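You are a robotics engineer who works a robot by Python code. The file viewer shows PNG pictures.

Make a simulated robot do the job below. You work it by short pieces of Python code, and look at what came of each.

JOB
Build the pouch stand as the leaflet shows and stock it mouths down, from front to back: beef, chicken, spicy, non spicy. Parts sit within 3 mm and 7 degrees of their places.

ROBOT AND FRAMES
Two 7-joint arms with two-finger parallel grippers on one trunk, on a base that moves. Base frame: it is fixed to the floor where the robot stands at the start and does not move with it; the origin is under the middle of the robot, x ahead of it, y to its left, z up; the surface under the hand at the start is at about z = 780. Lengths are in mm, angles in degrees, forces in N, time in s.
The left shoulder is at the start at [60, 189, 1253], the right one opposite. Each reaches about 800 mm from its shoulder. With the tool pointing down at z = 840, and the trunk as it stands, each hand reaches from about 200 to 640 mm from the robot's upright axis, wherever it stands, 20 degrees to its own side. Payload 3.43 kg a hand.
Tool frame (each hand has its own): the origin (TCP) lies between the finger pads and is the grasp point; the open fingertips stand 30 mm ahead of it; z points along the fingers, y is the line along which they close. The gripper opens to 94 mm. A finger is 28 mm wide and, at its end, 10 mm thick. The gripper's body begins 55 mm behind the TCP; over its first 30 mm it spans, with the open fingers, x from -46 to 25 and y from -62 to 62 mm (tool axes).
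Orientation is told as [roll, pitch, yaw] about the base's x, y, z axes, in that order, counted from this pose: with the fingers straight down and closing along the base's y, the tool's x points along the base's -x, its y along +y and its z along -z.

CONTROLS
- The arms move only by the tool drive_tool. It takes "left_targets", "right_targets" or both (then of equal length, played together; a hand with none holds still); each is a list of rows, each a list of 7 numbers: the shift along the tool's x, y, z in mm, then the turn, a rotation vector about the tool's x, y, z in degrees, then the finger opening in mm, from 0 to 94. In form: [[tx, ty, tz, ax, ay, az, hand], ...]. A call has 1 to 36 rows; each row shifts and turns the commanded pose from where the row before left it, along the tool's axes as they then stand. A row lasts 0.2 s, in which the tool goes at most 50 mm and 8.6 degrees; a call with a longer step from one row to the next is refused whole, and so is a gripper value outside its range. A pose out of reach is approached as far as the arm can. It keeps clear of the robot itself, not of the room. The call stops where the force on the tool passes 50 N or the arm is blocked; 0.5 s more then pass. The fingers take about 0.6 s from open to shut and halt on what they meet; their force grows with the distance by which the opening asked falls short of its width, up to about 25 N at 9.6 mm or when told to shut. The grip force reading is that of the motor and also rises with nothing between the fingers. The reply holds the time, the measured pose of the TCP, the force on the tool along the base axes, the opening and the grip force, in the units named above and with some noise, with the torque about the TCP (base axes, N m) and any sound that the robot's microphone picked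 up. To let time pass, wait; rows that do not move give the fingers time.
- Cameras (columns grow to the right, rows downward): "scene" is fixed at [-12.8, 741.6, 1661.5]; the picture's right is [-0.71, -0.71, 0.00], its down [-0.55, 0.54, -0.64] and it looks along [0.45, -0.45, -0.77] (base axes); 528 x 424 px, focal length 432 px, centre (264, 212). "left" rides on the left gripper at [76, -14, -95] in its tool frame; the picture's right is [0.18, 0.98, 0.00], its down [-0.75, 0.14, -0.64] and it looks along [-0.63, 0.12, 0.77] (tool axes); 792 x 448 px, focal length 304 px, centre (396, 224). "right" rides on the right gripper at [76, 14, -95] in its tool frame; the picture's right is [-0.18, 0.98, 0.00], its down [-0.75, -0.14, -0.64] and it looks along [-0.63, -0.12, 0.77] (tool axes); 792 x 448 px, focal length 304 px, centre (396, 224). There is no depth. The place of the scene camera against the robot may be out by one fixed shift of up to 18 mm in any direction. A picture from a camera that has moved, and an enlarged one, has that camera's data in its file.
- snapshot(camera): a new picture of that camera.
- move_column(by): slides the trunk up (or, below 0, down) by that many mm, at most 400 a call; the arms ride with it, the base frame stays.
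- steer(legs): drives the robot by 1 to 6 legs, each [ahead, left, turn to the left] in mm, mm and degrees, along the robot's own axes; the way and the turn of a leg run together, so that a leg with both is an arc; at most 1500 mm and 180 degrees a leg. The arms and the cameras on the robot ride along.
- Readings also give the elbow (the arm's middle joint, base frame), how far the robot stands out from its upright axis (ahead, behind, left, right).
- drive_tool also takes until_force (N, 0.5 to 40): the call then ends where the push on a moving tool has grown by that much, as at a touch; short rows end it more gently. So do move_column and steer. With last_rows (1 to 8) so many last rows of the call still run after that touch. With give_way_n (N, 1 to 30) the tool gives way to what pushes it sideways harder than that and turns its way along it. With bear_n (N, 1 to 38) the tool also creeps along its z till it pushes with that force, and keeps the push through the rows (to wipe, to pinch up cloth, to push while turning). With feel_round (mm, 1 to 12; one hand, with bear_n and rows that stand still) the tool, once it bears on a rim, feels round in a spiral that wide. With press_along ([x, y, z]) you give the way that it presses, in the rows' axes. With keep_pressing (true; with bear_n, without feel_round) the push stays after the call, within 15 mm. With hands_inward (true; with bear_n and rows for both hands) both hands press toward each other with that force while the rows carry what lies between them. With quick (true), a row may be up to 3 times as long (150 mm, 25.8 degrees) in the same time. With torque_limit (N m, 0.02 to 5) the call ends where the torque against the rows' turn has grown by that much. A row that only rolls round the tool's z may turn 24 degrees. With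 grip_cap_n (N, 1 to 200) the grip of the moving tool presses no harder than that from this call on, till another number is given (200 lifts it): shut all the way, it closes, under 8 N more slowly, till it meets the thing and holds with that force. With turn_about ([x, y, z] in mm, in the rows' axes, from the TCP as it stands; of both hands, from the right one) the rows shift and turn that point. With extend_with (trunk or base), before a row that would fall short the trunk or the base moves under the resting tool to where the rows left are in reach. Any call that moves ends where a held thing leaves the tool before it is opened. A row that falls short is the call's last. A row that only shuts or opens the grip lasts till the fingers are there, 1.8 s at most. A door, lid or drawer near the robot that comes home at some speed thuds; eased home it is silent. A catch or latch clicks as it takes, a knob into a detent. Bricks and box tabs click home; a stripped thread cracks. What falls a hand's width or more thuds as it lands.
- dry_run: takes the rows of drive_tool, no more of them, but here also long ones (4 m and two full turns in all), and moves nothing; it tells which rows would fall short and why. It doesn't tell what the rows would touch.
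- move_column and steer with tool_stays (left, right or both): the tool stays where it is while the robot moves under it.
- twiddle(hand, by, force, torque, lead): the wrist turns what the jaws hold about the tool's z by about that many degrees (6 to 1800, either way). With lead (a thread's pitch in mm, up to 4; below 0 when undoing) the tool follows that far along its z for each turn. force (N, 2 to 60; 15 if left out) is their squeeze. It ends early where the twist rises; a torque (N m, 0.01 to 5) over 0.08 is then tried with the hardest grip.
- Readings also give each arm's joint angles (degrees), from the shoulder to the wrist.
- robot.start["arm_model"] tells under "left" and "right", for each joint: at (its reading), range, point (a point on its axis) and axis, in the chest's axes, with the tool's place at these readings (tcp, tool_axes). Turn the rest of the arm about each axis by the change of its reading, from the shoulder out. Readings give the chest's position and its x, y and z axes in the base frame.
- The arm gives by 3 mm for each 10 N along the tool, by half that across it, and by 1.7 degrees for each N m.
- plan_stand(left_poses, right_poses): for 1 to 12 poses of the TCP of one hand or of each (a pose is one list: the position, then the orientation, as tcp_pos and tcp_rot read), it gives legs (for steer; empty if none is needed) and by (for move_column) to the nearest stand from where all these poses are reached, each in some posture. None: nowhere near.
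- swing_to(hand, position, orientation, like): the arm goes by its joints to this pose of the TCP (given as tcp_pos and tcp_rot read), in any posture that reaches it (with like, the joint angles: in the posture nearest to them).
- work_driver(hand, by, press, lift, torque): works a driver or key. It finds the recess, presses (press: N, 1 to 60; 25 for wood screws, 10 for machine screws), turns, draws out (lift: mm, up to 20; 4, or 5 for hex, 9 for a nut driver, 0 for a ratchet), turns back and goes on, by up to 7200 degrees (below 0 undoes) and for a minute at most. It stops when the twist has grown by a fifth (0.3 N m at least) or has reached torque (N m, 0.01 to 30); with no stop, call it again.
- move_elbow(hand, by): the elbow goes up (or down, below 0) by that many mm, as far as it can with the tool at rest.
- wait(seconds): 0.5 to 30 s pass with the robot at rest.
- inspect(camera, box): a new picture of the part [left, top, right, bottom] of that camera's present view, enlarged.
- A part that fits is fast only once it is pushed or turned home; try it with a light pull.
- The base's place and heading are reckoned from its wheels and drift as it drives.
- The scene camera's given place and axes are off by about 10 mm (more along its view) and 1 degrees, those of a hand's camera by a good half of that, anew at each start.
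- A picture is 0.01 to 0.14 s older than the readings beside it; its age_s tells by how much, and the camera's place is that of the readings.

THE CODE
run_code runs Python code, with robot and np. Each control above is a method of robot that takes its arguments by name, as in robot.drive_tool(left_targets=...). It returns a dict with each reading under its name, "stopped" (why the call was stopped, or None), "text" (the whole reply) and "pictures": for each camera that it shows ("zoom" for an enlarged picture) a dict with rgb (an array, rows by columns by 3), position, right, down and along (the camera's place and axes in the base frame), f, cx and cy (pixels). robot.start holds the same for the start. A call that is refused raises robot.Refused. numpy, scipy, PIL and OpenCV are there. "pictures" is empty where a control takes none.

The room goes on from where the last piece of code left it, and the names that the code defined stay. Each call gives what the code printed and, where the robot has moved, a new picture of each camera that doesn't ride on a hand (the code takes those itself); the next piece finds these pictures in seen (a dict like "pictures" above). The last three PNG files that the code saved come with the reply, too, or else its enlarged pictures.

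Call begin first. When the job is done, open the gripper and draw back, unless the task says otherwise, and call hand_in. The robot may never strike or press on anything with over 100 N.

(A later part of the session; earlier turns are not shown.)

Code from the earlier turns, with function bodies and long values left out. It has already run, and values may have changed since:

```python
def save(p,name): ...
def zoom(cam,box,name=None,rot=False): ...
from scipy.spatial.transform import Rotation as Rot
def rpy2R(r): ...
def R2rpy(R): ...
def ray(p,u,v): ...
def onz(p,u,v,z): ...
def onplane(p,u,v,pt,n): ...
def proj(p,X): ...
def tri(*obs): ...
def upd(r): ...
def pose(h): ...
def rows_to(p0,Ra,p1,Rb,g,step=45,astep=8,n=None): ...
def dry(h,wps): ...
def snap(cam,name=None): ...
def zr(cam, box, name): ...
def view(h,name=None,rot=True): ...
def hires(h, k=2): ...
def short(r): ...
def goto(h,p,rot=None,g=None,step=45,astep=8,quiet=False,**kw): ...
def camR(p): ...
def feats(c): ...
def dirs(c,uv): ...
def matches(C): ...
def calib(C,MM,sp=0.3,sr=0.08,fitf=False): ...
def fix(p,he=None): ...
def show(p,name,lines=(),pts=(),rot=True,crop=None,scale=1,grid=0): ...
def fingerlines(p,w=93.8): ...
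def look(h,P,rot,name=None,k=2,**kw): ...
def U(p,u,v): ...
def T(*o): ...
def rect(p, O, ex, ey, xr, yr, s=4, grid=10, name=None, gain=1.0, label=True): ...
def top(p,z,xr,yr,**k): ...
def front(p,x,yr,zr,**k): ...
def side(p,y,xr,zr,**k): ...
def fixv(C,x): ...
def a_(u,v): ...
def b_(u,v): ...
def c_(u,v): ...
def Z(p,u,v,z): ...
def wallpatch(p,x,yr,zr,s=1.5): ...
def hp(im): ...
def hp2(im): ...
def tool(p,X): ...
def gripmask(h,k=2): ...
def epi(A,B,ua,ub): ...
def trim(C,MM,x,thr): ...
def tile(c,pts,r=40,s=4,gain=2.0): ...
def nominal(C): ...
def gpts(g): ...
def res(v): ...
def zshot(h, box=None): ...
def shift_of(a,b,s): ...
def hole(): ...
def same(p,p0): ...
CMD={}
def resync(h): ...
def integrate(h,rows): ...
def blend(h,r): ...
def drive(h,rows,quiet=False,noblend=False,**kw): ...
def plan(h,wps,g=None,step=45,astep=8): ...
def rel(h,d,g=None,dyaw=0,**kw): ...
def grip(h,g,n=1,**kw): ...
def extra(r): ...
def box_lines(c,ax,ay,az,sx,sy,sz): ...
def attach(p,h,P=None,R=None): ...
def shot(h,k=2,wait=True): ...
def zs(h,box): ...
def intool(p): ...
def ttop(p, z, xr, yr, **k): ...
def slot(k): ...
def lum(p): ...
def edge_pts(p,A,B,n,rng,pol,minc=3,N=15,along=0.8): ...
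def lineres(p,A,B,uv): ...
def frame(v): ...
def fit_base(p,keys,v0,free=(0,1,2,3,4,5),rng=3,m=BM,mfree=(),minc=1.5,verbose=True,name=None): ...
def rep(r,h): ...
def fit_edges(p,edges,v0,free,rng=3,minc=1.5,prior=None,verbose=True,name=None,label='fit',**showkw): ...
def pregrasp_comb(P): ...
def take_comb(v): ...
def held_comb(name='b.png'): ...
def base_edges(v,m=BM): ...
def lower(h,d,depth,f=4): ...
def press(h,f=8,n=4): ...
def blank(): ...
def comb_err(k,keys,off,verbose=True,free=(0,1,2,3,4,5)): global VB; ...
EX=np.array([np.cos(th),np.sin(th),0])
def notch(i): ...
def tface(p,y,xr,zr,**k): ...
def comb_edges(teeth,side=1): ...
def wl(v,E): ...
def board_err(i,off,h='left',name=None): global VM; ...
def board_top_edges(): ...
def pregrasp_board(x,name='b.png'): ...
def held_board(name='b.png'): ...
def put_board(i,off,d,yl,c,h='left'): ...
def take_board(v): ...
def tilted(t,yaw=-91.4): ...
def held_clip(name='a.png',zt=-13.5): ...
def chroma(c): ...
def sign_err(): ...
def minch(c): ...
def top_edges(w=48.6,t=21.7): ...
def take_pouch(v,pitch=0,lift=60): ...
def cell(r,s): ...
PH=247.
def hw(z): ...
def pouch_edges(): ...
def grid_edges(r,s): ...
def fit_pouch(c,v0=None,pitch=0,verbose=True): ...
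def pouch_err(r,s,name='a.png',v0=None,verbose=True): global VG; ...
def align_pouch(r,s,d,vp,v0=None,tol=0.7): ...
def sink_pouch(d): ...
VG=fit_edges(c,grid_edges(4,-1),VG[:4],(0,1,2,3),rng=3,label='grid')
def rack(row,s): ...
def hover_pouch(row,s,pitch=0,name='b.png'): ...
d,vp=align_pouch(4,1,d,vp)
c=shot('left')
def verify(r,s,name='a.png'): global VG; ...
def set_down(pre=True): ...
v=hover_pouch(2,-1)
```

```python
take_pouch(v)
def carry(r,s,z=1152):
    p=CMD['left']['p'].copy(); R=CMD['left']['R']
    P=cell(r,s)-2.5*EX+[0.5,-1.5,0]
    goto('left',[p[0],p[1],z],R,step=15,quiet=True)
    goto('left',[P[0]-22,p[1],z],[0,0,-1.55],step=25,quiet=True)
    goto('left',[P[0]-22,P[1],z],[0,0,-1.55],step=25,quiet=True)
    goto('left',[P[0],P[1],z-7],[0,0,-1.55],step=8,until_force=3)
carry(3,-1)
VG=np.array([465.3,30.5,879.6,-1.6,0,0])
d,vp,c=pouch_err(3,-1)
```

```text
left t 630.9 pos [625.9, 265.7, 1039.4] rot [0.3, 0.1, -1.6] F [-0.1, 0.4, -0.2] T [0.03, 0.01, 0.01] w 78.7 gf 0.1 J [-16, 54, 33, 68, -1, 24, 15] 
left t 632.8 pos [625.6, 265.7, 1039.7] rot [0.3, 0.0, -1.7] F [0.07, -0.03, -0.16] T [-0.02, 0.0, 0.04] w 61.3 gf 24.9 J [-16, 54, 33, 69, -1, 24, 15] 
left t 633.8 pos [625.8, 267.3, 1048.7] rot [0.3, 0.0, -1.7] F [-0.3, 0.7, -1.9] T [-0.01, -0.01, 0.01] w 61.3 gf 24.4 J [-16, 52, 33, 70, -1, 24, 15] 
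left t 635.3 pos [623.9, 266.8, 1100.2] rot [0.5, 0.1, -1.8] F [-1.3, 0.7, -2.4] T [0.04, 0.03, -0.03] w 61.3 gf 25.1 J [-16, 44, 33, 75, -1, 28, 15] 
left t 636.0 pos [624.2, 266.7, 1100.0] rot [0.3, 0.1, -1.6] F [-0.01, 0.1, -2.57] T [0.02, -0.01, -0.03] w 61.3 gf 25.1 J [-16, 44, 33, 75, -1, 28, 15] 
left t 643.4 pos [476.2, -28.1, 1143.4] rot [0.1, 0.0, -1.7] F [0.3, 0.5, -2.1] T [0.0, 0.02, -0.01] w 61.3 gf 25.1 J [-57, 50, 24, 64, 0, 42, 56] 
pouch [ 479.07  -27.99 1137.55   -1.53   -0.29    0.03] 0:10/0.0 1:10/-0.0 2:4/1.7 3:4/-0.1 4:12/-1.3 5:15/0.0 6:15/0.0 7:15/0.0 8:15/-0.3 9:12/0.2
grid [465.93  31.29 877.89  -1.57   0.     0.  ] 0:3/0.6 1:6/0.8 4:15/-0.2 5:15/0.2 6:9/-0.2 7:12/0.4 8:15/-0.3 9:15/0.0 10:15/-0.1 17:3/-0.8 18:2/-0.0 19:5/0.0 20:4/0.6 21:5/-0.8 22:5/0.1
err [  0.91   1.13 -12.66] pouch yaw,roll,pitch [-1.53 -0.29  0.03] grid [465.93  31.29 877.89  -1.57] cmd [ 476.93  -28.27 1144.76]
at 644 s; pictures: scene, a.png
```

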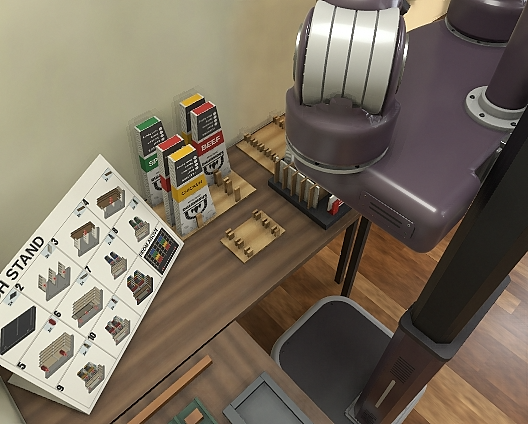

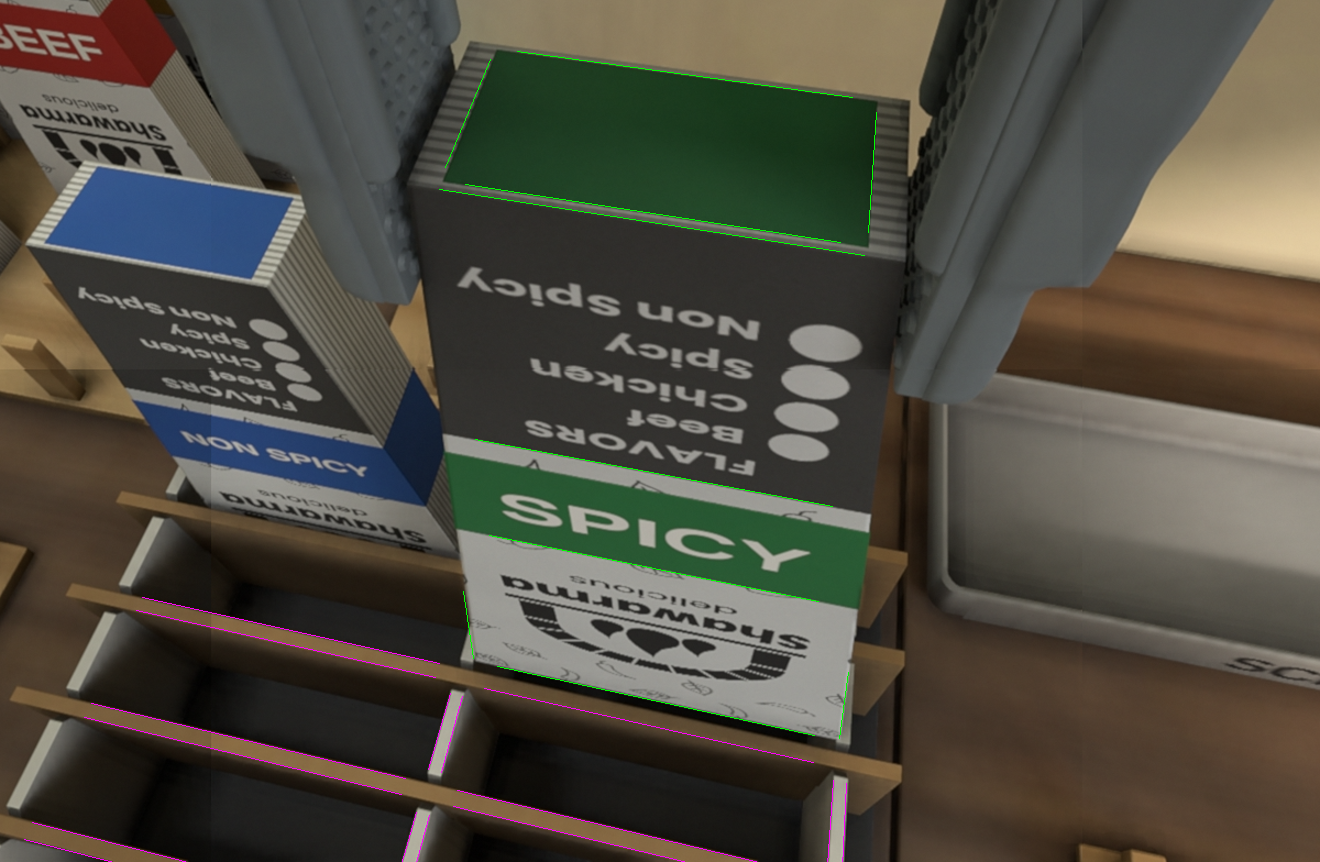

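```python
d,vp=align_pouch(3,-1,d,vp); assert np.abs(d[:2]).max()<0.9
s=sink_pouch(d)
if 76<s<85:
    set_down(); v=verify(3,-1,'b.png')
```

```text
err [ 0.01  0.08 -3.78] pouch yaw,roll,pitch [-1.53 -0.28  0.04] grid [465.95  31.38 877.05  -1.56] cmd [ 477.84  -27.14 1135.1 ]
left t 647.0 pos [477.1, -27.4, 1125.5] rot [0.1, 0.1, -1.7] F [-1.0, -1.3, -2.4] T [-0.04, -0.02, 0.0] w 61.3 gf 24.7 J [-57, 52, 24, 63, 0, 41, 56] 
left t 650.9 pos [477.4, -27.6, 1058.6] rot [0.0, 0.0, -1.7] F [0.6, -0.4, -1.6] T [-0.01, 0.02, -0.01] w 61.3 gf 25.2 J [-57, 63, 24, 57, 0, 37, 56] 
(resync)
left t 652.9 pos [478.5, -28.1, 1054.0] rot [0.1, 0.1, -1.7] F [-1.6, 0.2, -1.6] T [-0.05, 0.03, -0.01] w 61.3 gf 25.1 J [-57, 64, 24, 56, 0, 36, 55] STOP stopped in row 7 (left hand): the force on the tool changed by as much as was asked; the c
sunk 77.3
left t 655.6 pos [478.0, -28.8, 1053.1] rot [0.1, -0.1, -1.7] F [0.11, -0.99, 2.59] T [0.03, -0.05, -0.02] w 61.3 gf 25.1 J [-57, 64, 24, 56, 0, 36, 56] 
fit [466.81  29.79 878.43  -1.65   0.     0.  ] 0:5/1.0 1:8/1.4 4:15/-0.2 5:15/0.2 6:11/-0.2 7:14/0.4 8:15/-0.3 9:15/0.0 10:15/-0.0 17:3/-0.9 18:3/-0.2 19:5/0.2 20:5/0.7 21:5/-0.7 22:5/0.1
fit [ 480.61  -28.26 1046.4    -1.91    0.      0.  ] 0:10/0.9 1:10/-0.5 2:4/0.2 3:4/-0.3
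top minus target [0.   1.37 1.27] yaw -0.25436854396214215
at 660 s; pictures: scene, a.png, b.png
```

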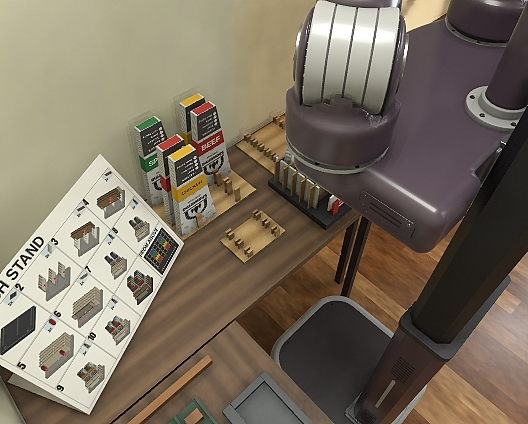

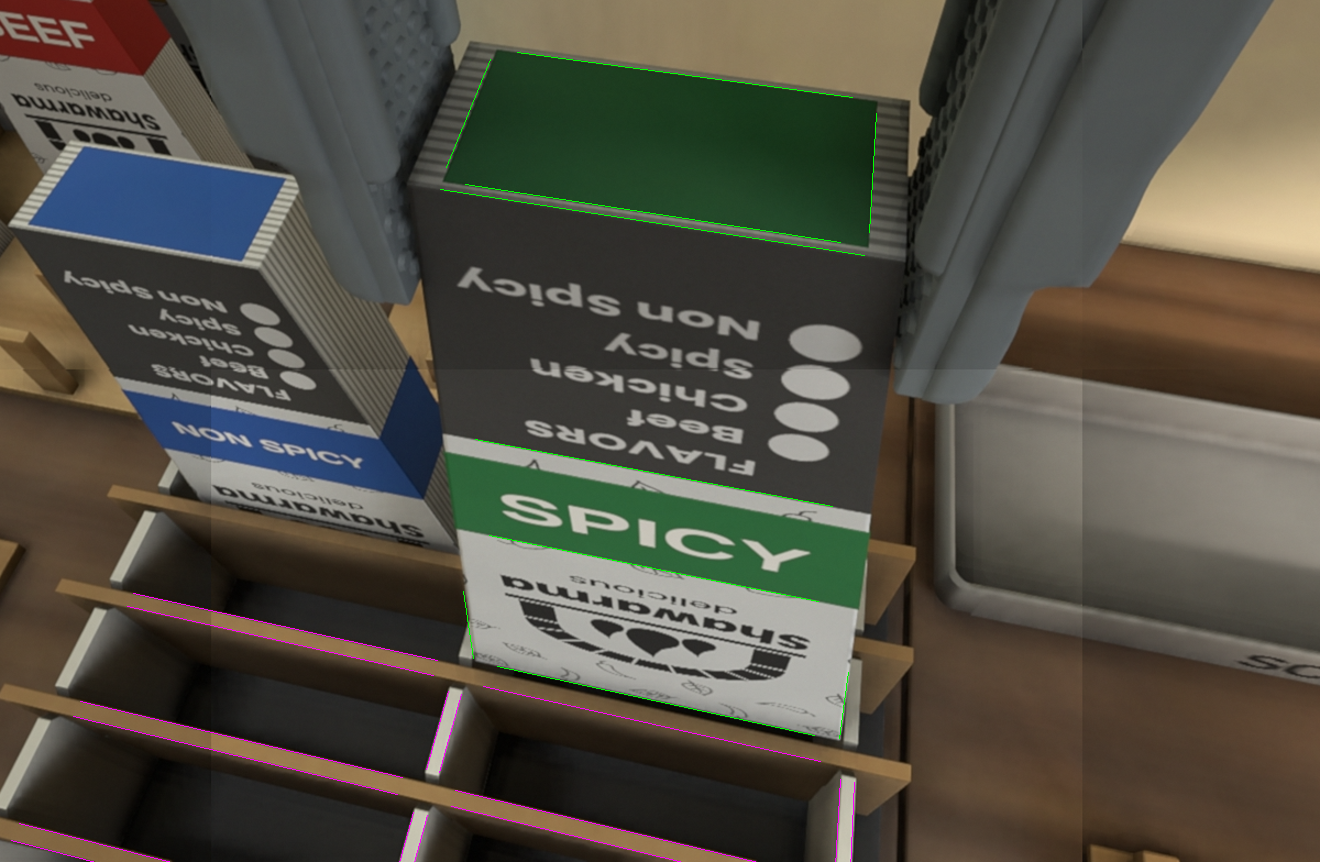

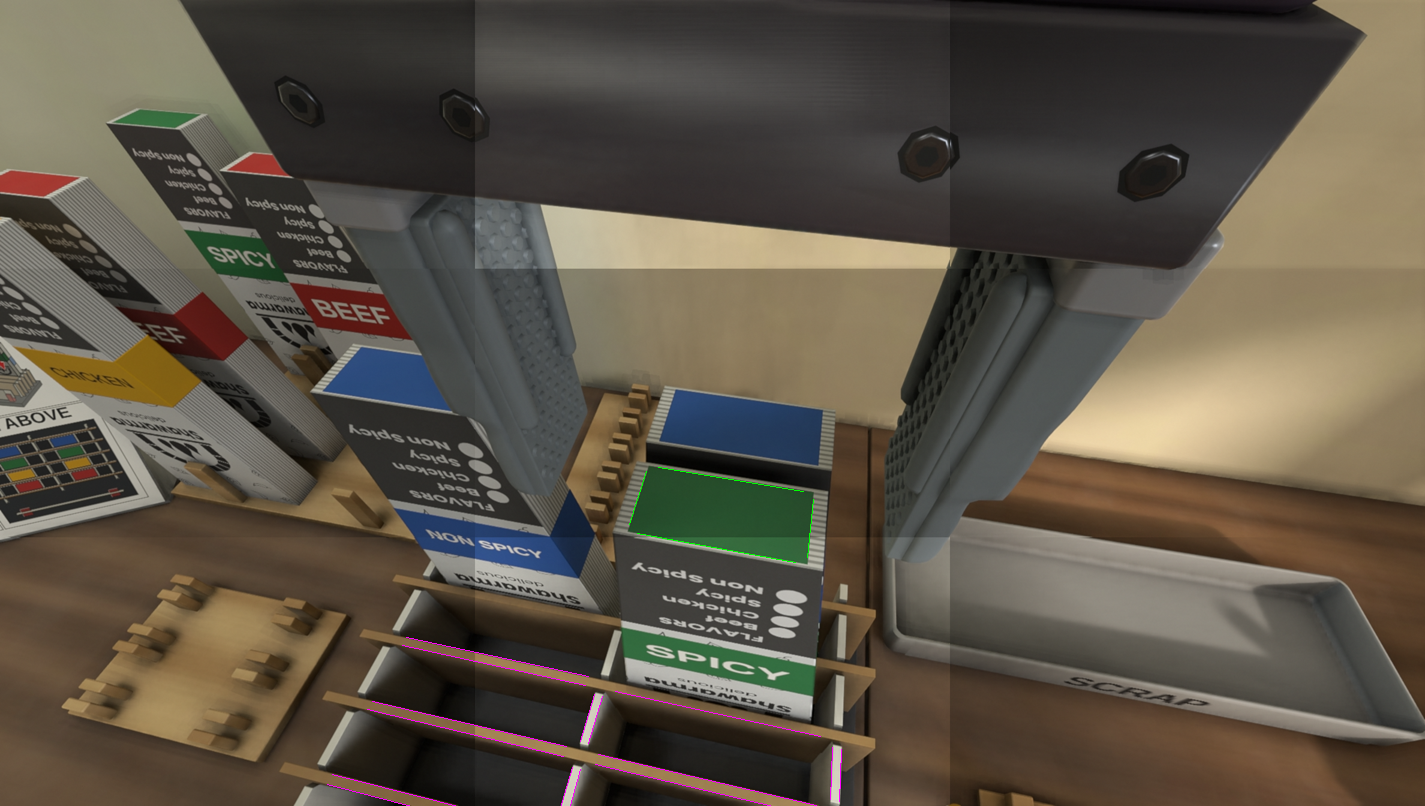

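```python
P=rack(4,1); print(P)
R18=Rot.from_euler('z',-1.5,degrees=True).as_matrix()@rpy2R([0,-18,0]); print(R18[:,2])
G=P+[0,0,-19]-30*R18[:,2]
C=cell(3,1); print(C)
path=[([480,-28,1130],[0,0,-1.5]),([600,300,1130],R18),(G+[-20,0,75],R18),(G+[0,0,45],R18),(G,R18),(G+[0,0,60],R18),(G+[-40,0,60],R18),(G+[-40,0,275],R18),([500,385,G[2]+275],R18),([450,300,1160],R18),([450,90,1152],R18),([C[0]-9.5,90,1145],R18),([C[0]-9.5,90,1052],R18)]
for k in range(3,len(path)+1):
    try: print(k,path[k-1][0],dry('left',path[:k]))
    except Exception as e: print(k,e)
```

```text
[ 719.5  392.1 1031. ]
[ 0.3 -0.  -1. ]
[481.9  91.1   0. ]
every row is in reach
3 [ 690.2  392.4 1115.5] {'stopped': None, 'text': 'every row is in reach', 'every row is in reach': '', 'pictures': {}}
every row is in reach
4 [ 710.2  392.4 1085.5] {'stopped': None, 'text': 'every row is in reach', 'every row is in reach': '', 'pictures': {}}
every row is in reach
5 [ 710.2  392.4 1040.5] {'stopped': None, 'text': 'every row is in reach', 'every row is in reach': '', 'pictures': {}}
every row is in reach
6 [ 710.2  392.4 1100.5] {'stopped': None, 'text': 'every row is in reach', 'every row is in reach': '', 'pictures': {}}
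every row is in reach
7 [ 670.2  392.4 1100.5] {'stopped': None, 'text': 'every row is in reach', 'every row is in reach': '', 'pictures': {}}
every row is in reach
8 [ 670.2  392.4 1315.5] {'stopped': None, 'text': 'every row is in reach', 'every row is in reach': '', 'pictures': {}}
every row is in reach
9 [500, 385, np.float64(1315.5316954888547)] {'stopped': None, 'text': 'every row is in reach', 'every row is in reach': '', 'pictures': {}}
every row is in reach
10 [450, 300, 1160] {'stopped': None, 'text': 'every row is in reach', 'every row is in reach': '', 'pictures': {}}
every row is in reach
11 [450, 90, 1152] {'stopped': None, 'text': 'every row is in reach', 'every row is in reach': '', 'pictures': {}}
every row is in reach
12 [np.float64(472.4368716026149), 90, 1145] {'stopped': None, 'text': 'every row is in reach', 'every row is in reach': '', 'pictures': {}}
every row is in reach
13 [np.float64(472.4368716026149), 90, 1052] {'stopped': None, 'text': 'every row is in reach', 'every row is in reach': '', 'pictures': {}}
at 660 s; pictures: scene
```

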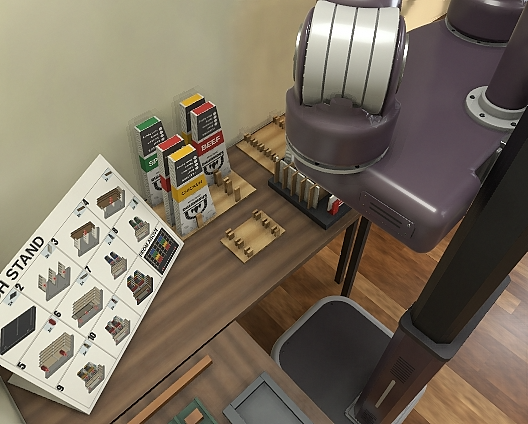

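```python
rel('left',[0,0,30],quiet=True)
goto('left',[580,300,1130],[0,0,-1.5],g=78)
goto('left',[640,392,1130],R18,astep=4)
goto('left',G+[-25,0,70],R18,step=12,until_force=4)
c=shot('left'); show(c,'a.png',[]); zoom('scene',[100,0,300,200],'b.png')
```

```text
left t 663.3 pos [578.9, 300.5, 1130.4] rot [-0.1, -0.1, -1.2] F [-0.7, 0.5, 0.4] T [-0.01, -0.01, 0.03] w 78.3 gf 0.0 J [-13, 31, 38, 89, 0, 22, 12] 
left t 664.9 pos [639.3, 394.9, 1130.9] rot [0.0, -18.1, -1.4] F [0.7, -0.3, 0.1] T [0.02, -0.02, 0.0] w 78.3 gf 0.0 J [2, 26, 49, 83, 14, 4, -17] 
left t 667.2 pos [684.8, 393.9, 1110.3] rot [0.0, -17.9, -1.3] F [-0.3, 0.0, -0.4] T [-0.02, -0.01, 0.0] w 78.3 gf 0.0 J [2, 39, 38, 78, 7, 7, -10]
at 668 s; pictures: scene, a.png, b.png
```

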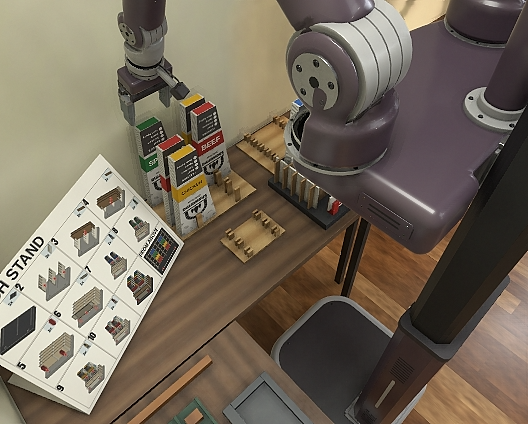

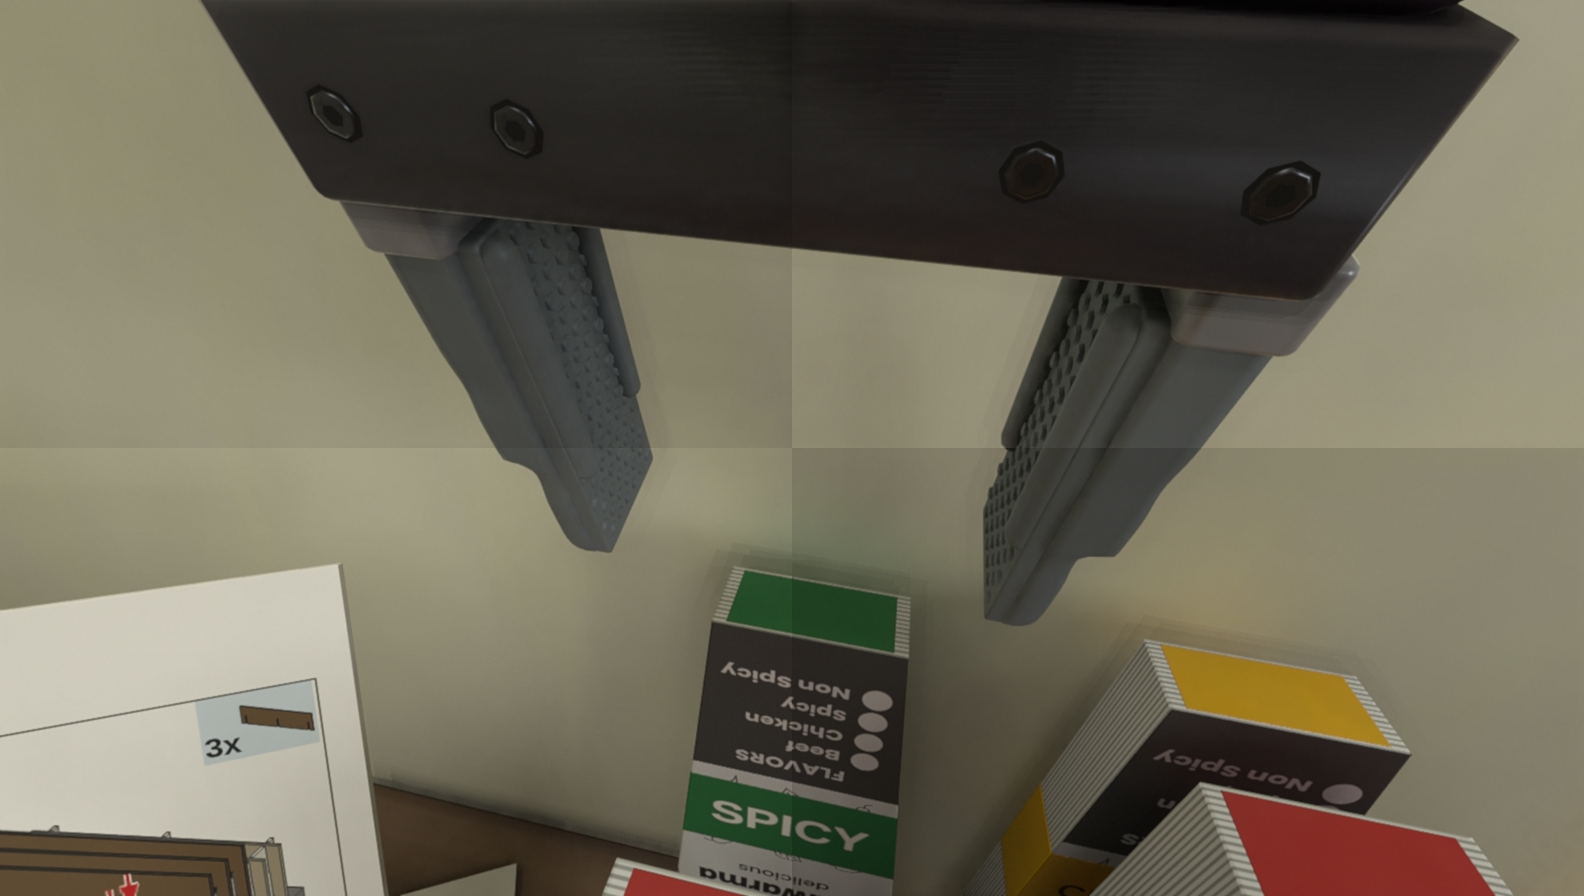

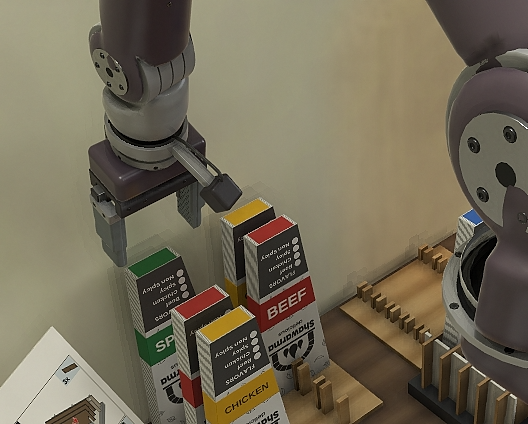

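```python
R16=Rot.from_euler('z',-1.5,degrees=True).as_matrix()@rpy2R([0,-16,0])
T0=P+[0,0,26]-30*R16[:,2]-2.5*EX
r=goto('left',T0,R16,step=6,until_force=3)
c=shot('left'); v=fit_edges(minch(c),top_edges(),[*P,-1.45],(0,1,2,3),rng=5,prior=[.02,.02,.2,.02,1,1],name='a.png',crop=[400,200,1200,800]); zoom('scene',[100,0,300,200],'b.png')
```

```text
left t 669.5 pos [707.9, 393.4, 1084.0] rot [0.1, -16.1, -1.5] F [0.9, 0.3, -0.1] T [0.0, -0.03, -0.02] w 78.3 gf 0.0 J [1, 49, 33, 70, 3, 12, -6] 
fit [ 719.45  389.72 1032.31   -1.65    0.      0.  ] 0:10/-0.1 1:10/0.1 2:4/-0.1 3:4/0.1
at 670 s; pictures: scene, a.png, b.png
```

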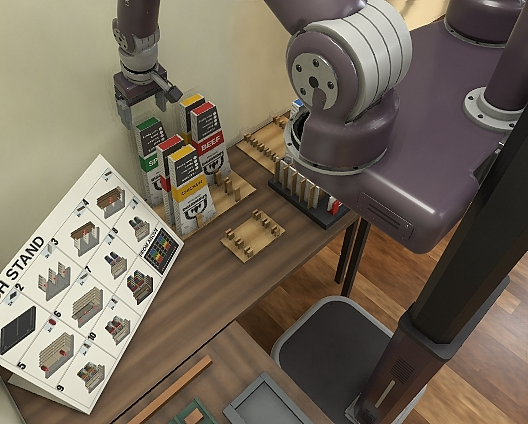

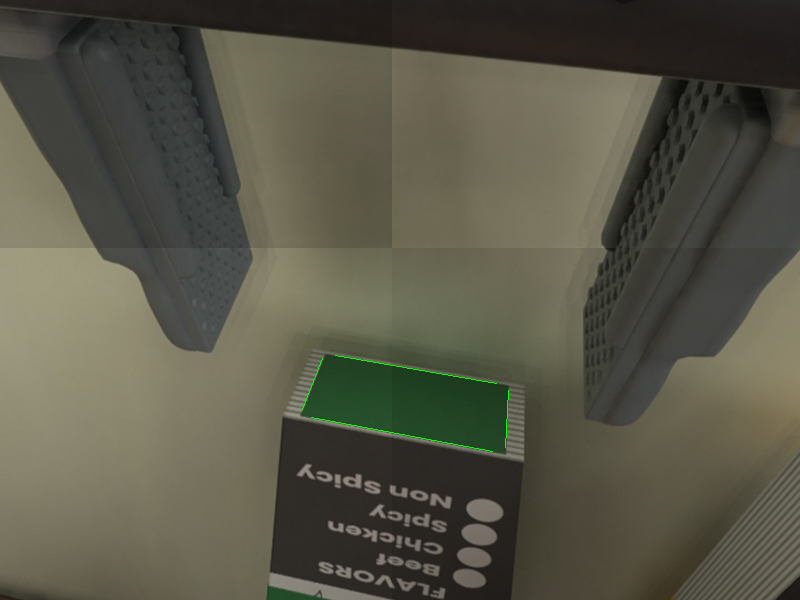

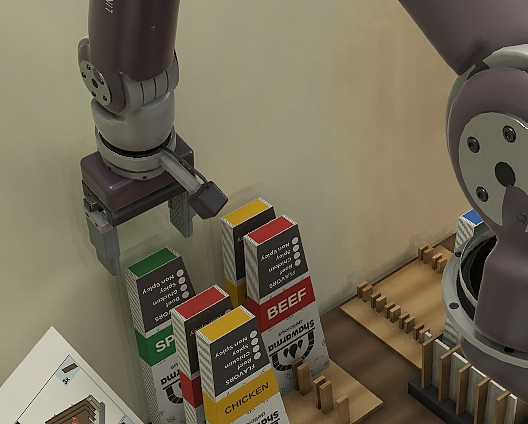

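```python
v[2]=1031.3
def grip_model(v,pitch):
    R=Rot.from_euler('z',v[3],degrees=True).as_matrix()@rpy2R([0,-pitch,0])
    ex=np.array([np.cos(np.radians(v[3])),np.sin(np.radians(v[3])),0])
    tip=np.array(v[:3])+[0,0,-22 if pitch==0 else -19]-ex*(2.5 if pitch==0 else 0.5)
    P=tip-30*R[:,2]
    off=R.T@(np.array(v[:3])-P); Rrel=R.T@Rot.from_euler('z',v[3],degrees=True).as_matrix()
    def f(c):
        e=Rot.from_matrix(c['R']@Rrel).as_euler('xyz',degrees=True)
        return [*(c['tcp']+c['R']@off),e[2],e[0],e[1]]
    return f,off
V0,off=grip_model(v,16); print(off)
take_pouch(v,pitch=16,lift=90)
c=shot('left',k=3); vp=fit_pouch(c,V0(c)); show(c,'a.png',wl(vp,pouch_edges()),scale=0.6); zoom('scene',[100,0,300,250],'b.png')
```

```text
[-5.7  0.  11.9]
left t 672.5 pos [710.9, 387.6, 1041.4] rot [0.1, -16.2, -2.0] F [-0.2, -0.3, 0.3] T [-0.01, -0.03, 0.02] w 78.3 gf 0.0 J [1, 57, 33, 65, 4, 10, -6] 
left t 674.3 pos [712.2, 389.1, 1042.9] rot [0.2, -15.9, -2.0] F [-0.18, 0.66, 1.82] T [0.01, 0.01, -0.03] w 61.2 gf 24.6 J [1, 57, 32, 65, 3, 10, -6] 
left t 675.3 pos [710.4, 388.6, 1052.1] rot [0.2, -15.9, -2.0] F [0.5, 0.8, 2.0] T [0.0, 0.0, 0.01] w 59.6 gf 20.1 J [1, 55, 33, 66, 3, 11, -5] 
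(resync)
left t 676.5 pos [711.0, 390.8, 1074.3] rot [0.1, -16.0, -2.0] F [0.1, 1.1, 0.5] T [0.02, -0.01, 0.0] w 0.0 gf 19.6 J [1, 51, 33, 68, 3, 12, -6] STOP stopped in row 4 (left hand): the held thing left the tool; the commanded pose is now the 
left t 677.2 pos [710.9, 390.8, 1074.2] rot [0.1, -16.0, -2.0] F [-0.22, 0.32, -0.07] T [0.02, -0.02, 0.02] w 0.0 gf 19.4 J [1, 51, 33, 68, 3, 12, -6] 
pouch [ 732.26  392.87 1053.26   15.79   26.39    0.85] 1:1/0.0 2:4/-0.6 5:1/-0.0 7:3/-0.0 8:5/-0.0
at 678 s; pictures: scene, a.png, b.png
```

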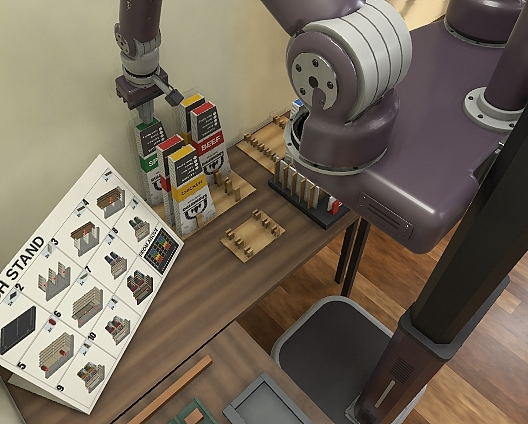

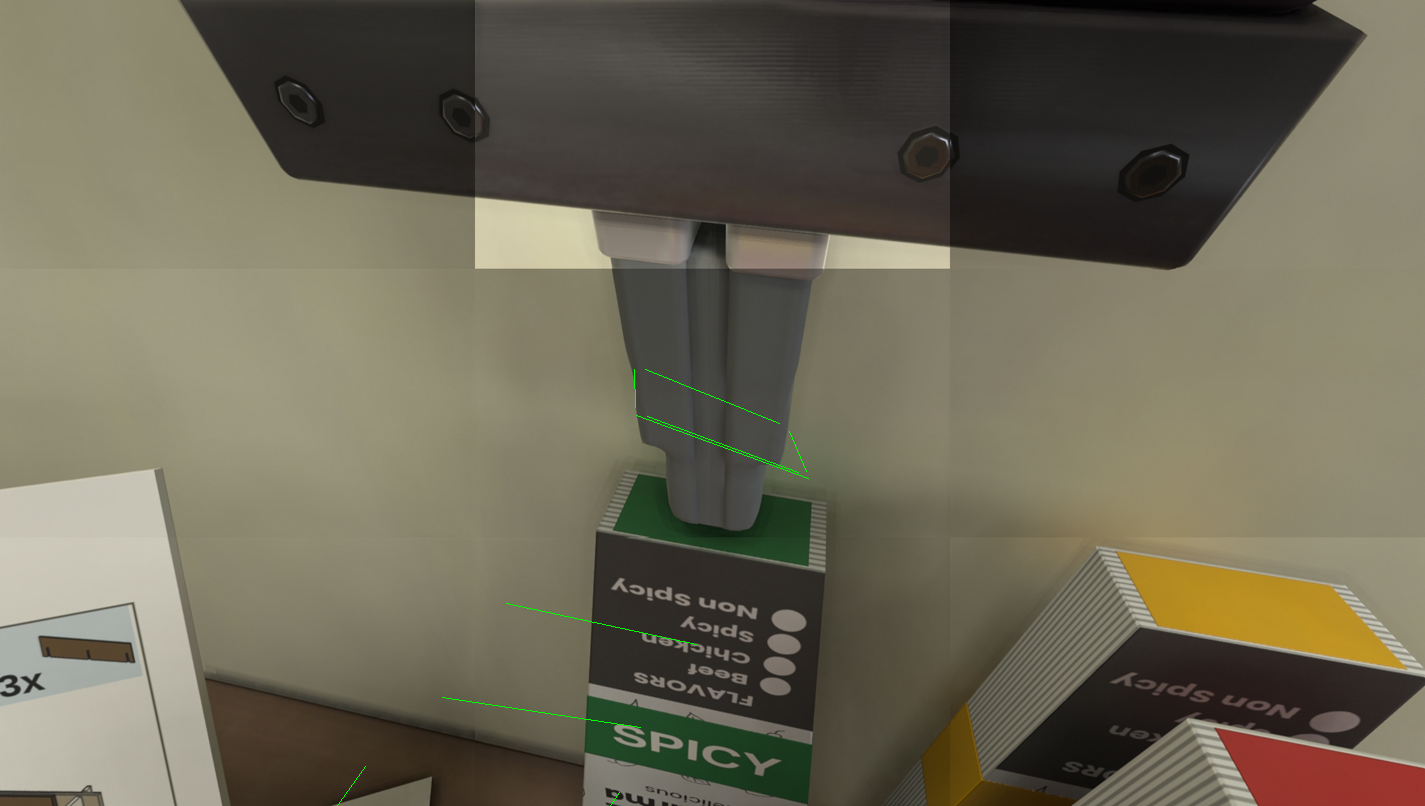

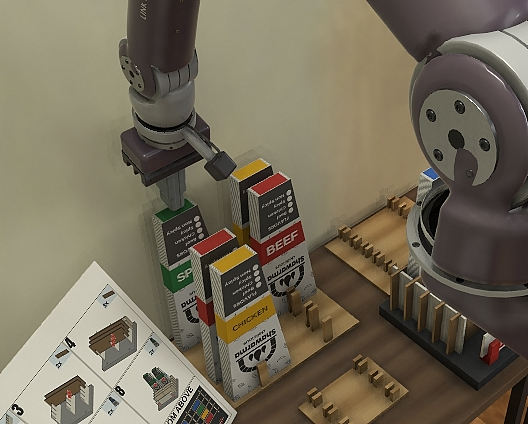

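```python
rel('left',[0,0,10],quiet=True); grip('left',78,n=3)
goto('left',T0+[0,-2,0],R16,step=6,until_force=3)
c=shot('left',k=3); v=fit_edges(minch(c),top_edges(),[*v[:3],-1.6],(0,1,2,3),rng=5,prior=[.02,.02,.2,.02,1,1],name='a.png',crop=[600,300,1800,1200])
```

```text
left t 679.5 pos [711.1, 389.8, 1084.4] rot [0.2, -16.0, -1.9] F [0.13, 0.14, 0.01] T [0.0, -0.01, -0.01] w 78.2 gf 0.1 J [1, 50, 33, 70, 2, 12, -5] 
left t 680.2 pos [708.2, 387.6, 1085.7] rot [0.1, -15.9, -1.5] F [1.0, 0.3, -0.6] T [0.03, 0.0, -0.01] w 78.2 gf 0.1 J [1, 49, 33, 70, 2, 12, -4] 
fit [ 716.75  388.82 1034.66   -1.83    0.      0.  ] 0:10/0.0 1:10/-0.0 2:4/-0.0 3:4/-5.7
at 681 s; pictures: scene, a.png
```

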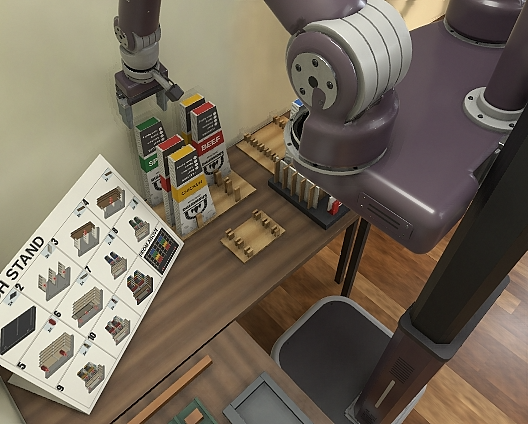

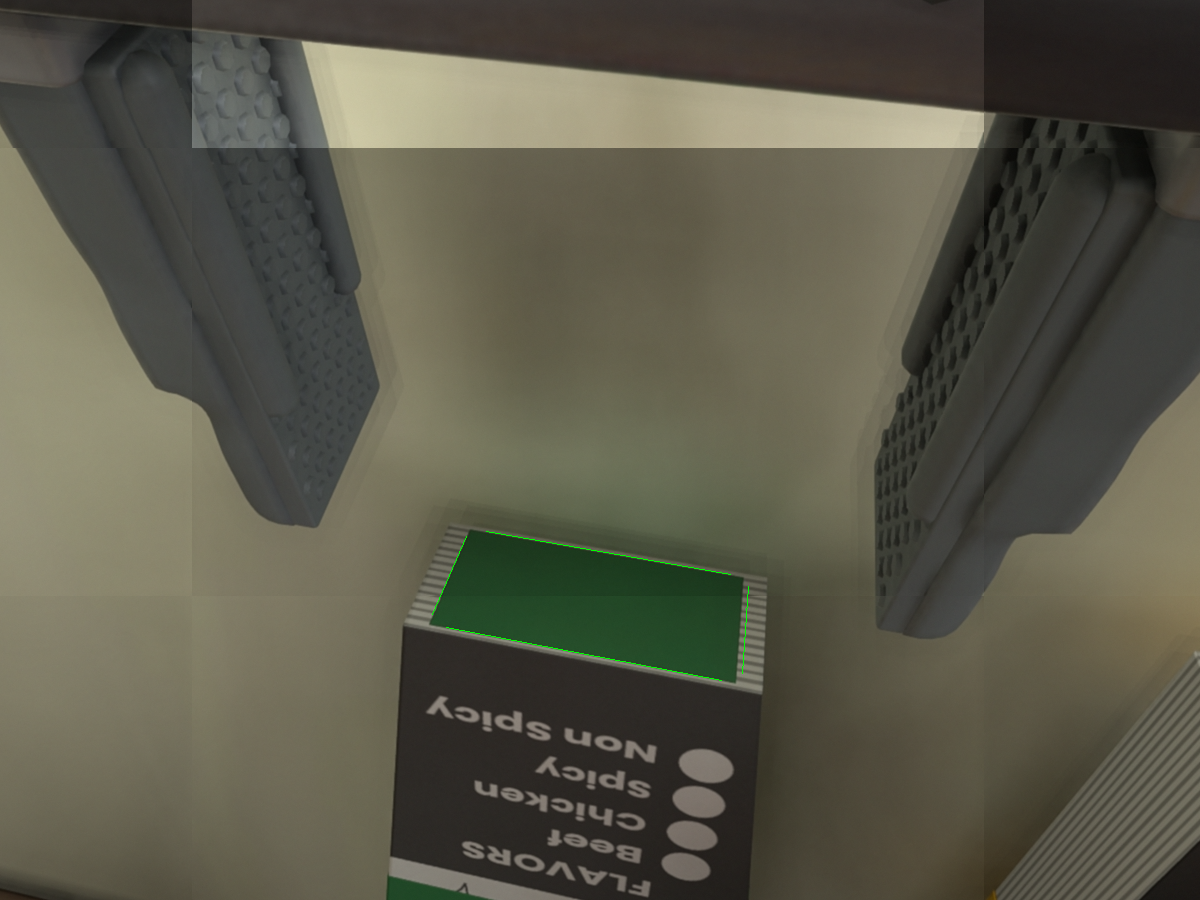

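```python
v=fit_edges(minch(c),top_edges(),[719.4,389.5,1032,-1.65],(0,1,2,3),rng=3,prior=[.02,.02,.2,.02,1,1])
assert abs(v[0]-719.5)<2 and abs(v[1]-389.5)<2
def grip_pouch(v,pitch,depth,xoff):
    R=Rot.from_euler('z',v[3],degrees=True).as_matrix()@rpy2R([0,-pitch,0])
    ex=np.array([np.cos(np.radians(v[3])),np.sin(np.radians(v[3])),0])
    tip=np.array(v[:3])+[0,0,-depth]+ex*xoff
    P=tip-30*R[:,2]
    off=R.T@(np.array(v[:3])-P); Rrel=R.T@Rot.from_euler('z',v[3],degrees=True).as_matrix()
    def f(c):
        e=Rot.from_matrix(c['R']@Rrel).as_euler('xyz',degrees=True)
        return [*(c['tcp']+c['R']@off),e[2],e[0],e[1]]
    r=goto('left',P+[0,0,depth+14],R,g=80,noblend=True,quiet=True,step=8,until_force=4); assert not r['stopped']
    r=goto('left',P,R,step=8,until_force=4,noblend=True); assert not r['stopped']
    grip('left',70,n=2,quiet=True); grip('left',0)
    r=upd(robot.wait(seconds=0.7)); rep(r,'left')
    r=rel('left',[0,0,8],step=3,until_force=8); r=upd(robot.wait(seconds=1.5)); rep(r,'left')
    return f,r
V0,r=grip_pouch(v,14,28,0.5)
```

```text
fit [ 716.78  389.76 1034.66   -1.83    0.      0.  ] 0:10/0.0 1:10/-0.0 2:4/5.0 3:4/-0.0
Traceback (most recent call last):
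  File "code138", line 2, in <module>
    assert abs(v[0]-719.5)<2 and abs(v[1]-389.5)<2
           ^^^^^^^^^^^^^^^^^^^^^^^^^^^^^^^^^^^^^^^
AssertionError
at 681 s; pictures: none, as the robot has not moved
```

```python
v=fit_edges(minch(c),top_edges(),[719.4,389.5,1032,-1.65],(0,1,3),rng=3)
assert abs(v[0]-719.5)<2 and abs(v[1]-389.5)<2
def grip_pouch(v,pitch,depth,xoff):
    R=Rot.from_euler('z',v[3],degrees=True).as_matrix()@rpy2R([0,-pitch,0])
    ex=np.array([np.cos(np.radians(v[3])),np.sin(np.radians(v[3])),0])
    tip=np.array(v[:3])+[0,0,-depth]+ex*xoff
    P=tip-30*R[:,2]
    off=R.T@(np.array(v[:3])-P); Rrel=R.T@Rot.from_euler('z',v[3],degrees=True).as_matrix()
    def f(c):
        e=Rot.from_matrix(c['R']@Rrel).as_euler('xyz',degrees=True)
        return [*(c['tcp']+c['R']@off),e[2],e[0],e[1]]
    r=goto('left',P+[0,0,depth+14],R,g=80,noblend=True,quiet=True,step=8,until_force=4); assert not r['stopped']
    r=goto('left',P,R,step=8,until_force=4,noblend=True); assert not r['stopped']
    grip('left',70,n=2,quiet=True); grip('left',0)
    r=upd(robot.wait(seconds=0.7)); rep(r,'left')
    r=rel('left',[0,0,8],step=3,until_force=8); r=upd(robot.wait(seconds=1.5)); rep(r,'left')
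    return f,r
V0,r=grip_pouch(v,14,28,0.5)
c=shot('left',k=3); show(c,'a.png',wl(np.array(V0(c)),pouch_edges()),scale=0.6)
```

```text
fit [ 718.92  389.5  1032.     -1.84    0.      0.  ] 0:10/2.3 1:10/-0.0 2:4/-0.8 3:4/0.3
left t 684.0 pos [712.2, 389.9, 1032.3] rot [0.3, -14.2, -1.9] F [-0.7, 0.1, -0.8] T [0.0, 0.0, 0.03] w 80.5 gf 0.1 J [1, 60, 31, 62, 2, 13, -4] 
left t 685.5 pos [712.0, 389.3, 1033.9] rot [0.4, -14.0, -1.8] F [-0.08, 0.27, 1.96] T [-0.21, 0.03, -0.04] w 63.3 gf 25.0 J [1, 60, 31, 62, 1, 13, -4] 
left t 686.2 pos [712.0, 389.2, 1033.9] rot [0.4, -13.9, -2.1] F [0.09, 0.14, 2.73] T [0.18, -0.01, 0.02] w 63.3 gf 24.8 J [1, 60, 31, 62, 1, 13, -3] 
left t 687.3 pos [713.1, 390.5, 1040.8] rot [0.2, -14.0, -2.0] F [0.4, -0.1, -2.0] T [-0.11, 0.02, 0.01] w 62.0 gf 22.2 J [1, 58, 31, 63, 2, 13, -4] 
left t 688.8 pos [712.8, 390.5, 1040.9] rot [0.3, -14.0, -2.0] F [0.19, -0.06, -2.08] T [-0.07, 0.03, 0.0] w 62.0 gf 21.9 J [1, 58, 31, 63, 1, 13, -4]
at 689 s; pictures: scene, a.png
```

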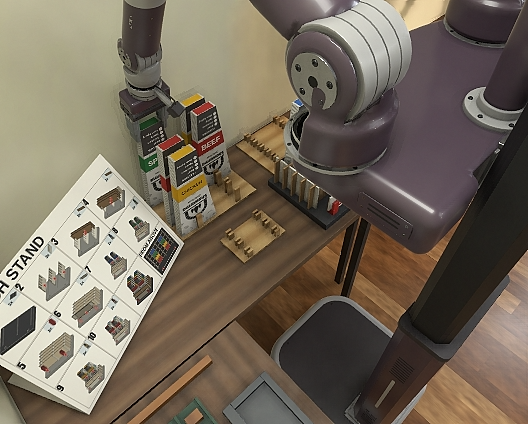

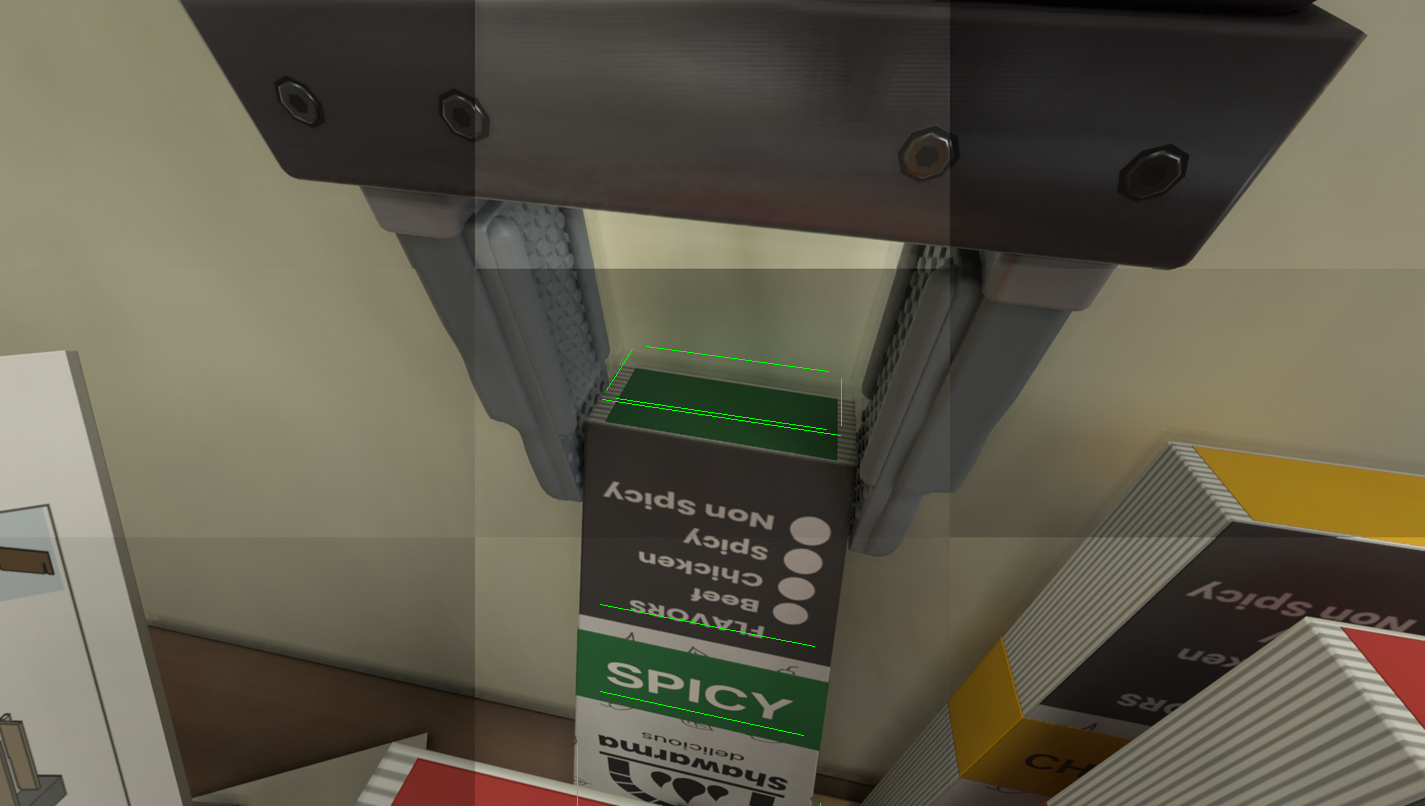

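```python
def vtop(c,v0):
    v=fit_edges(minch(c),pouch_edges()[:4]+pouch_edges()[7:],v0,range(6),rng=4,prior=[.02,.02,.02,.02,.05,.05],label='pouch')
    print(' in tool',c['R'].T@(v[:3]-c['tcp'])); return v
v0=np.array(V0(c)); v0[2]-=6
va=vtop(c,v0)
r=rel('left',[0,0,12],step=3,until_force=8)
for i in range(4):
    r=upd(robot.wait(seconds=1.5)); rep(r,'left')
c=shot('left',k=3); v0=va.copy(); v0[2]+=12; vb=vtop(c,v0)
show(c,'a.png',wl(vb,pouch_edges()),crop=[700,450,1700,1344])
```

```text
pouch [ 717.79  389.35 1034.07   -2.04    0.66   -0.25] 0:10/-0.0 1:10/0.0 2:4/0.8 3:4/-0.1 4:15/0.3 5:15/-0.4 6:11/2.8
 in tool [-3.8 -0.2  8.2]
left t 690.6 pos [711.4, 389.8, 1052.9] rot [0.3, -14.0, -2.0] F [0.3, -0.9, -3.0] T [-0.04, 0.03, 0.04] w 61.6 gf 20.6 J [1, 56, 31, 65, 1, 14, -4] 
left t 692.1 pos [711.8, 390.1, 1052.8] rot [0.3, -14.0, -2.0] F [-0.28, 0.05, -2.26] T [0.01, 0.04, -0.01] w 61.6 gf 21.2 J [1, 56, 31, 65, 1, 14, -4] 
left t 693.6 pos [711.8, 390.1, 1052.8] rot [0.3, -14.0, -2.0] F [0.05, 0.0, -1.97] T [-0.03, 0.02, -0.02] w 61.6 gf 20.7 J [1, 56, 31, 65, 1, 14, -4] 
left t 695.1 pos [711.8, 390.1, 1052.8] rot [0.3, -14.0, -2.0] F [0.08, -0.01, -2.21] T [0.01, -0.02, 0.02] w 61.6 gf 20.0 J [1, 56, 31, 65, 1, 14, -4] 
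left t 696.6 pos [711.8, 390.1, 1052.8] rot [0.3, -14.0, -2.0] F [0.23, -0.16, -2.48] T [0.0, -0.02, -0.02] w 61.6 gf 21.7 J [1, 56, 31, 65, 1, 14, -4] 
pouch [ 717.77  388.11 1044.66   -2.06    3.02   -0.27] 0:10/0.1 1:10/-0.0 2:4/0.5 3:4/-0.4 4:15/0.3 5:15/-0.5 6:12/1.6
 in tool [-3.4 -1.4  9.6]
at 697 s; pictures: scene, a.png
```

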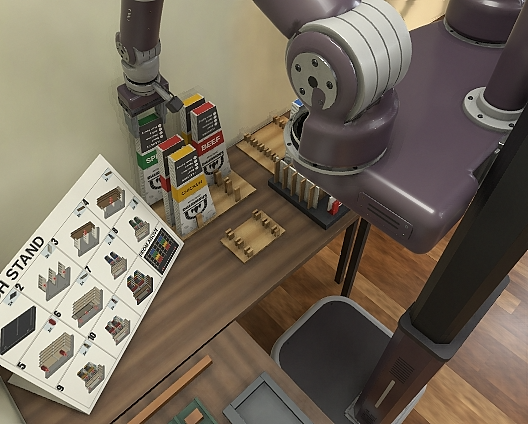

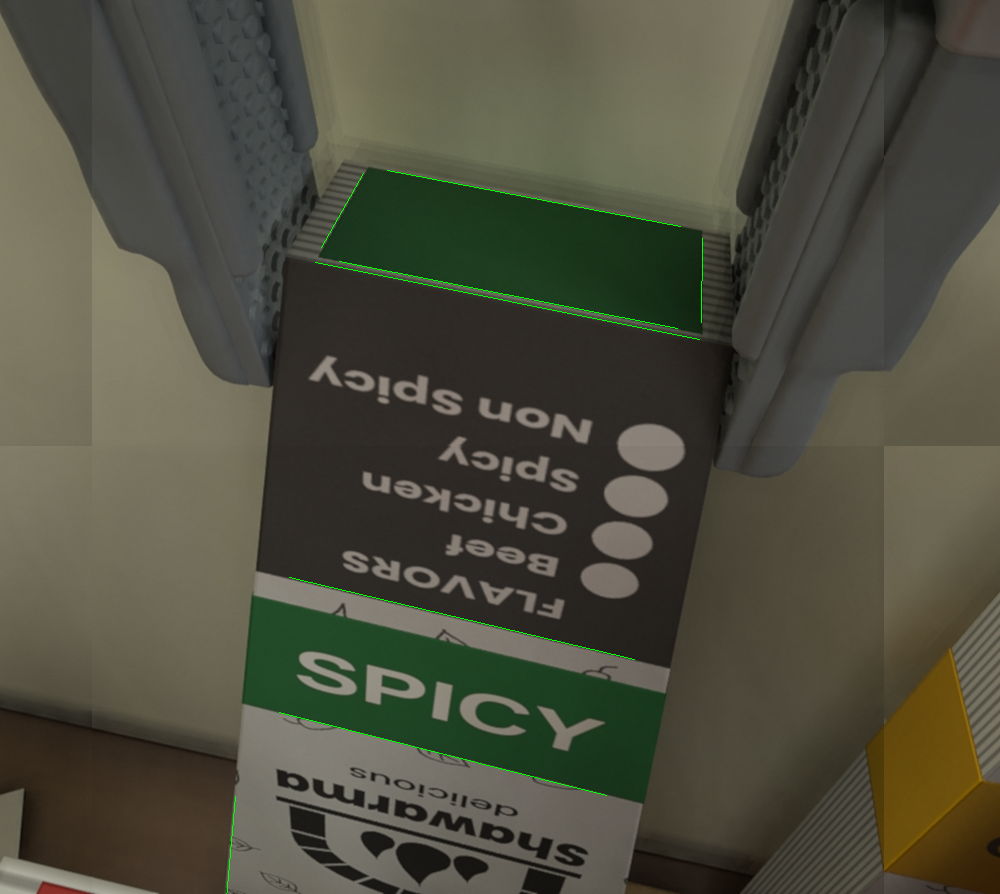

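```python
dR=Rot.from_euler('x',-2.9,degrees=True).as_matrix()
top_=vb[:3]
Pn=top_+dR@(CMD['left']['p']-top_)+[0.3,1.4,0]
r=goto('left',Pn,dR@CMD['left']['R'],step=2,astep=0.5,noblend=True,until_force=4)
c=shot('left',k=3); v0=vb.copy(); v0[1]+=1.4; v0[4]-=2.9; vb=vtop(c,v0)
show(c,'a.png',wl(vb,pouch_edges()),crop=[700,450,1700,1344])
```

```text
left t 698.8 pos [712.6, 390.4, 1053.5] rot [-2.8, -14.1, -1.4] F [1.3, -0.3, -2.1] T [0.03, -0.02, 0.02] w 61.5 gf 21.5 J [2, 56, 33, 64, 15, 15, -17] 
pouch [ 718.21  389.37 1044.35   -1.74    0.45   -0.17] 0:10/0.1 1:10/0.1 2:4/0.2 3:4/-0.9 4:15/0.2 5:14/-0.4 6:11/2.9
 in tool [-3.5 -1.5  9.9]
at 699 s; pictures: scene, a.png
```

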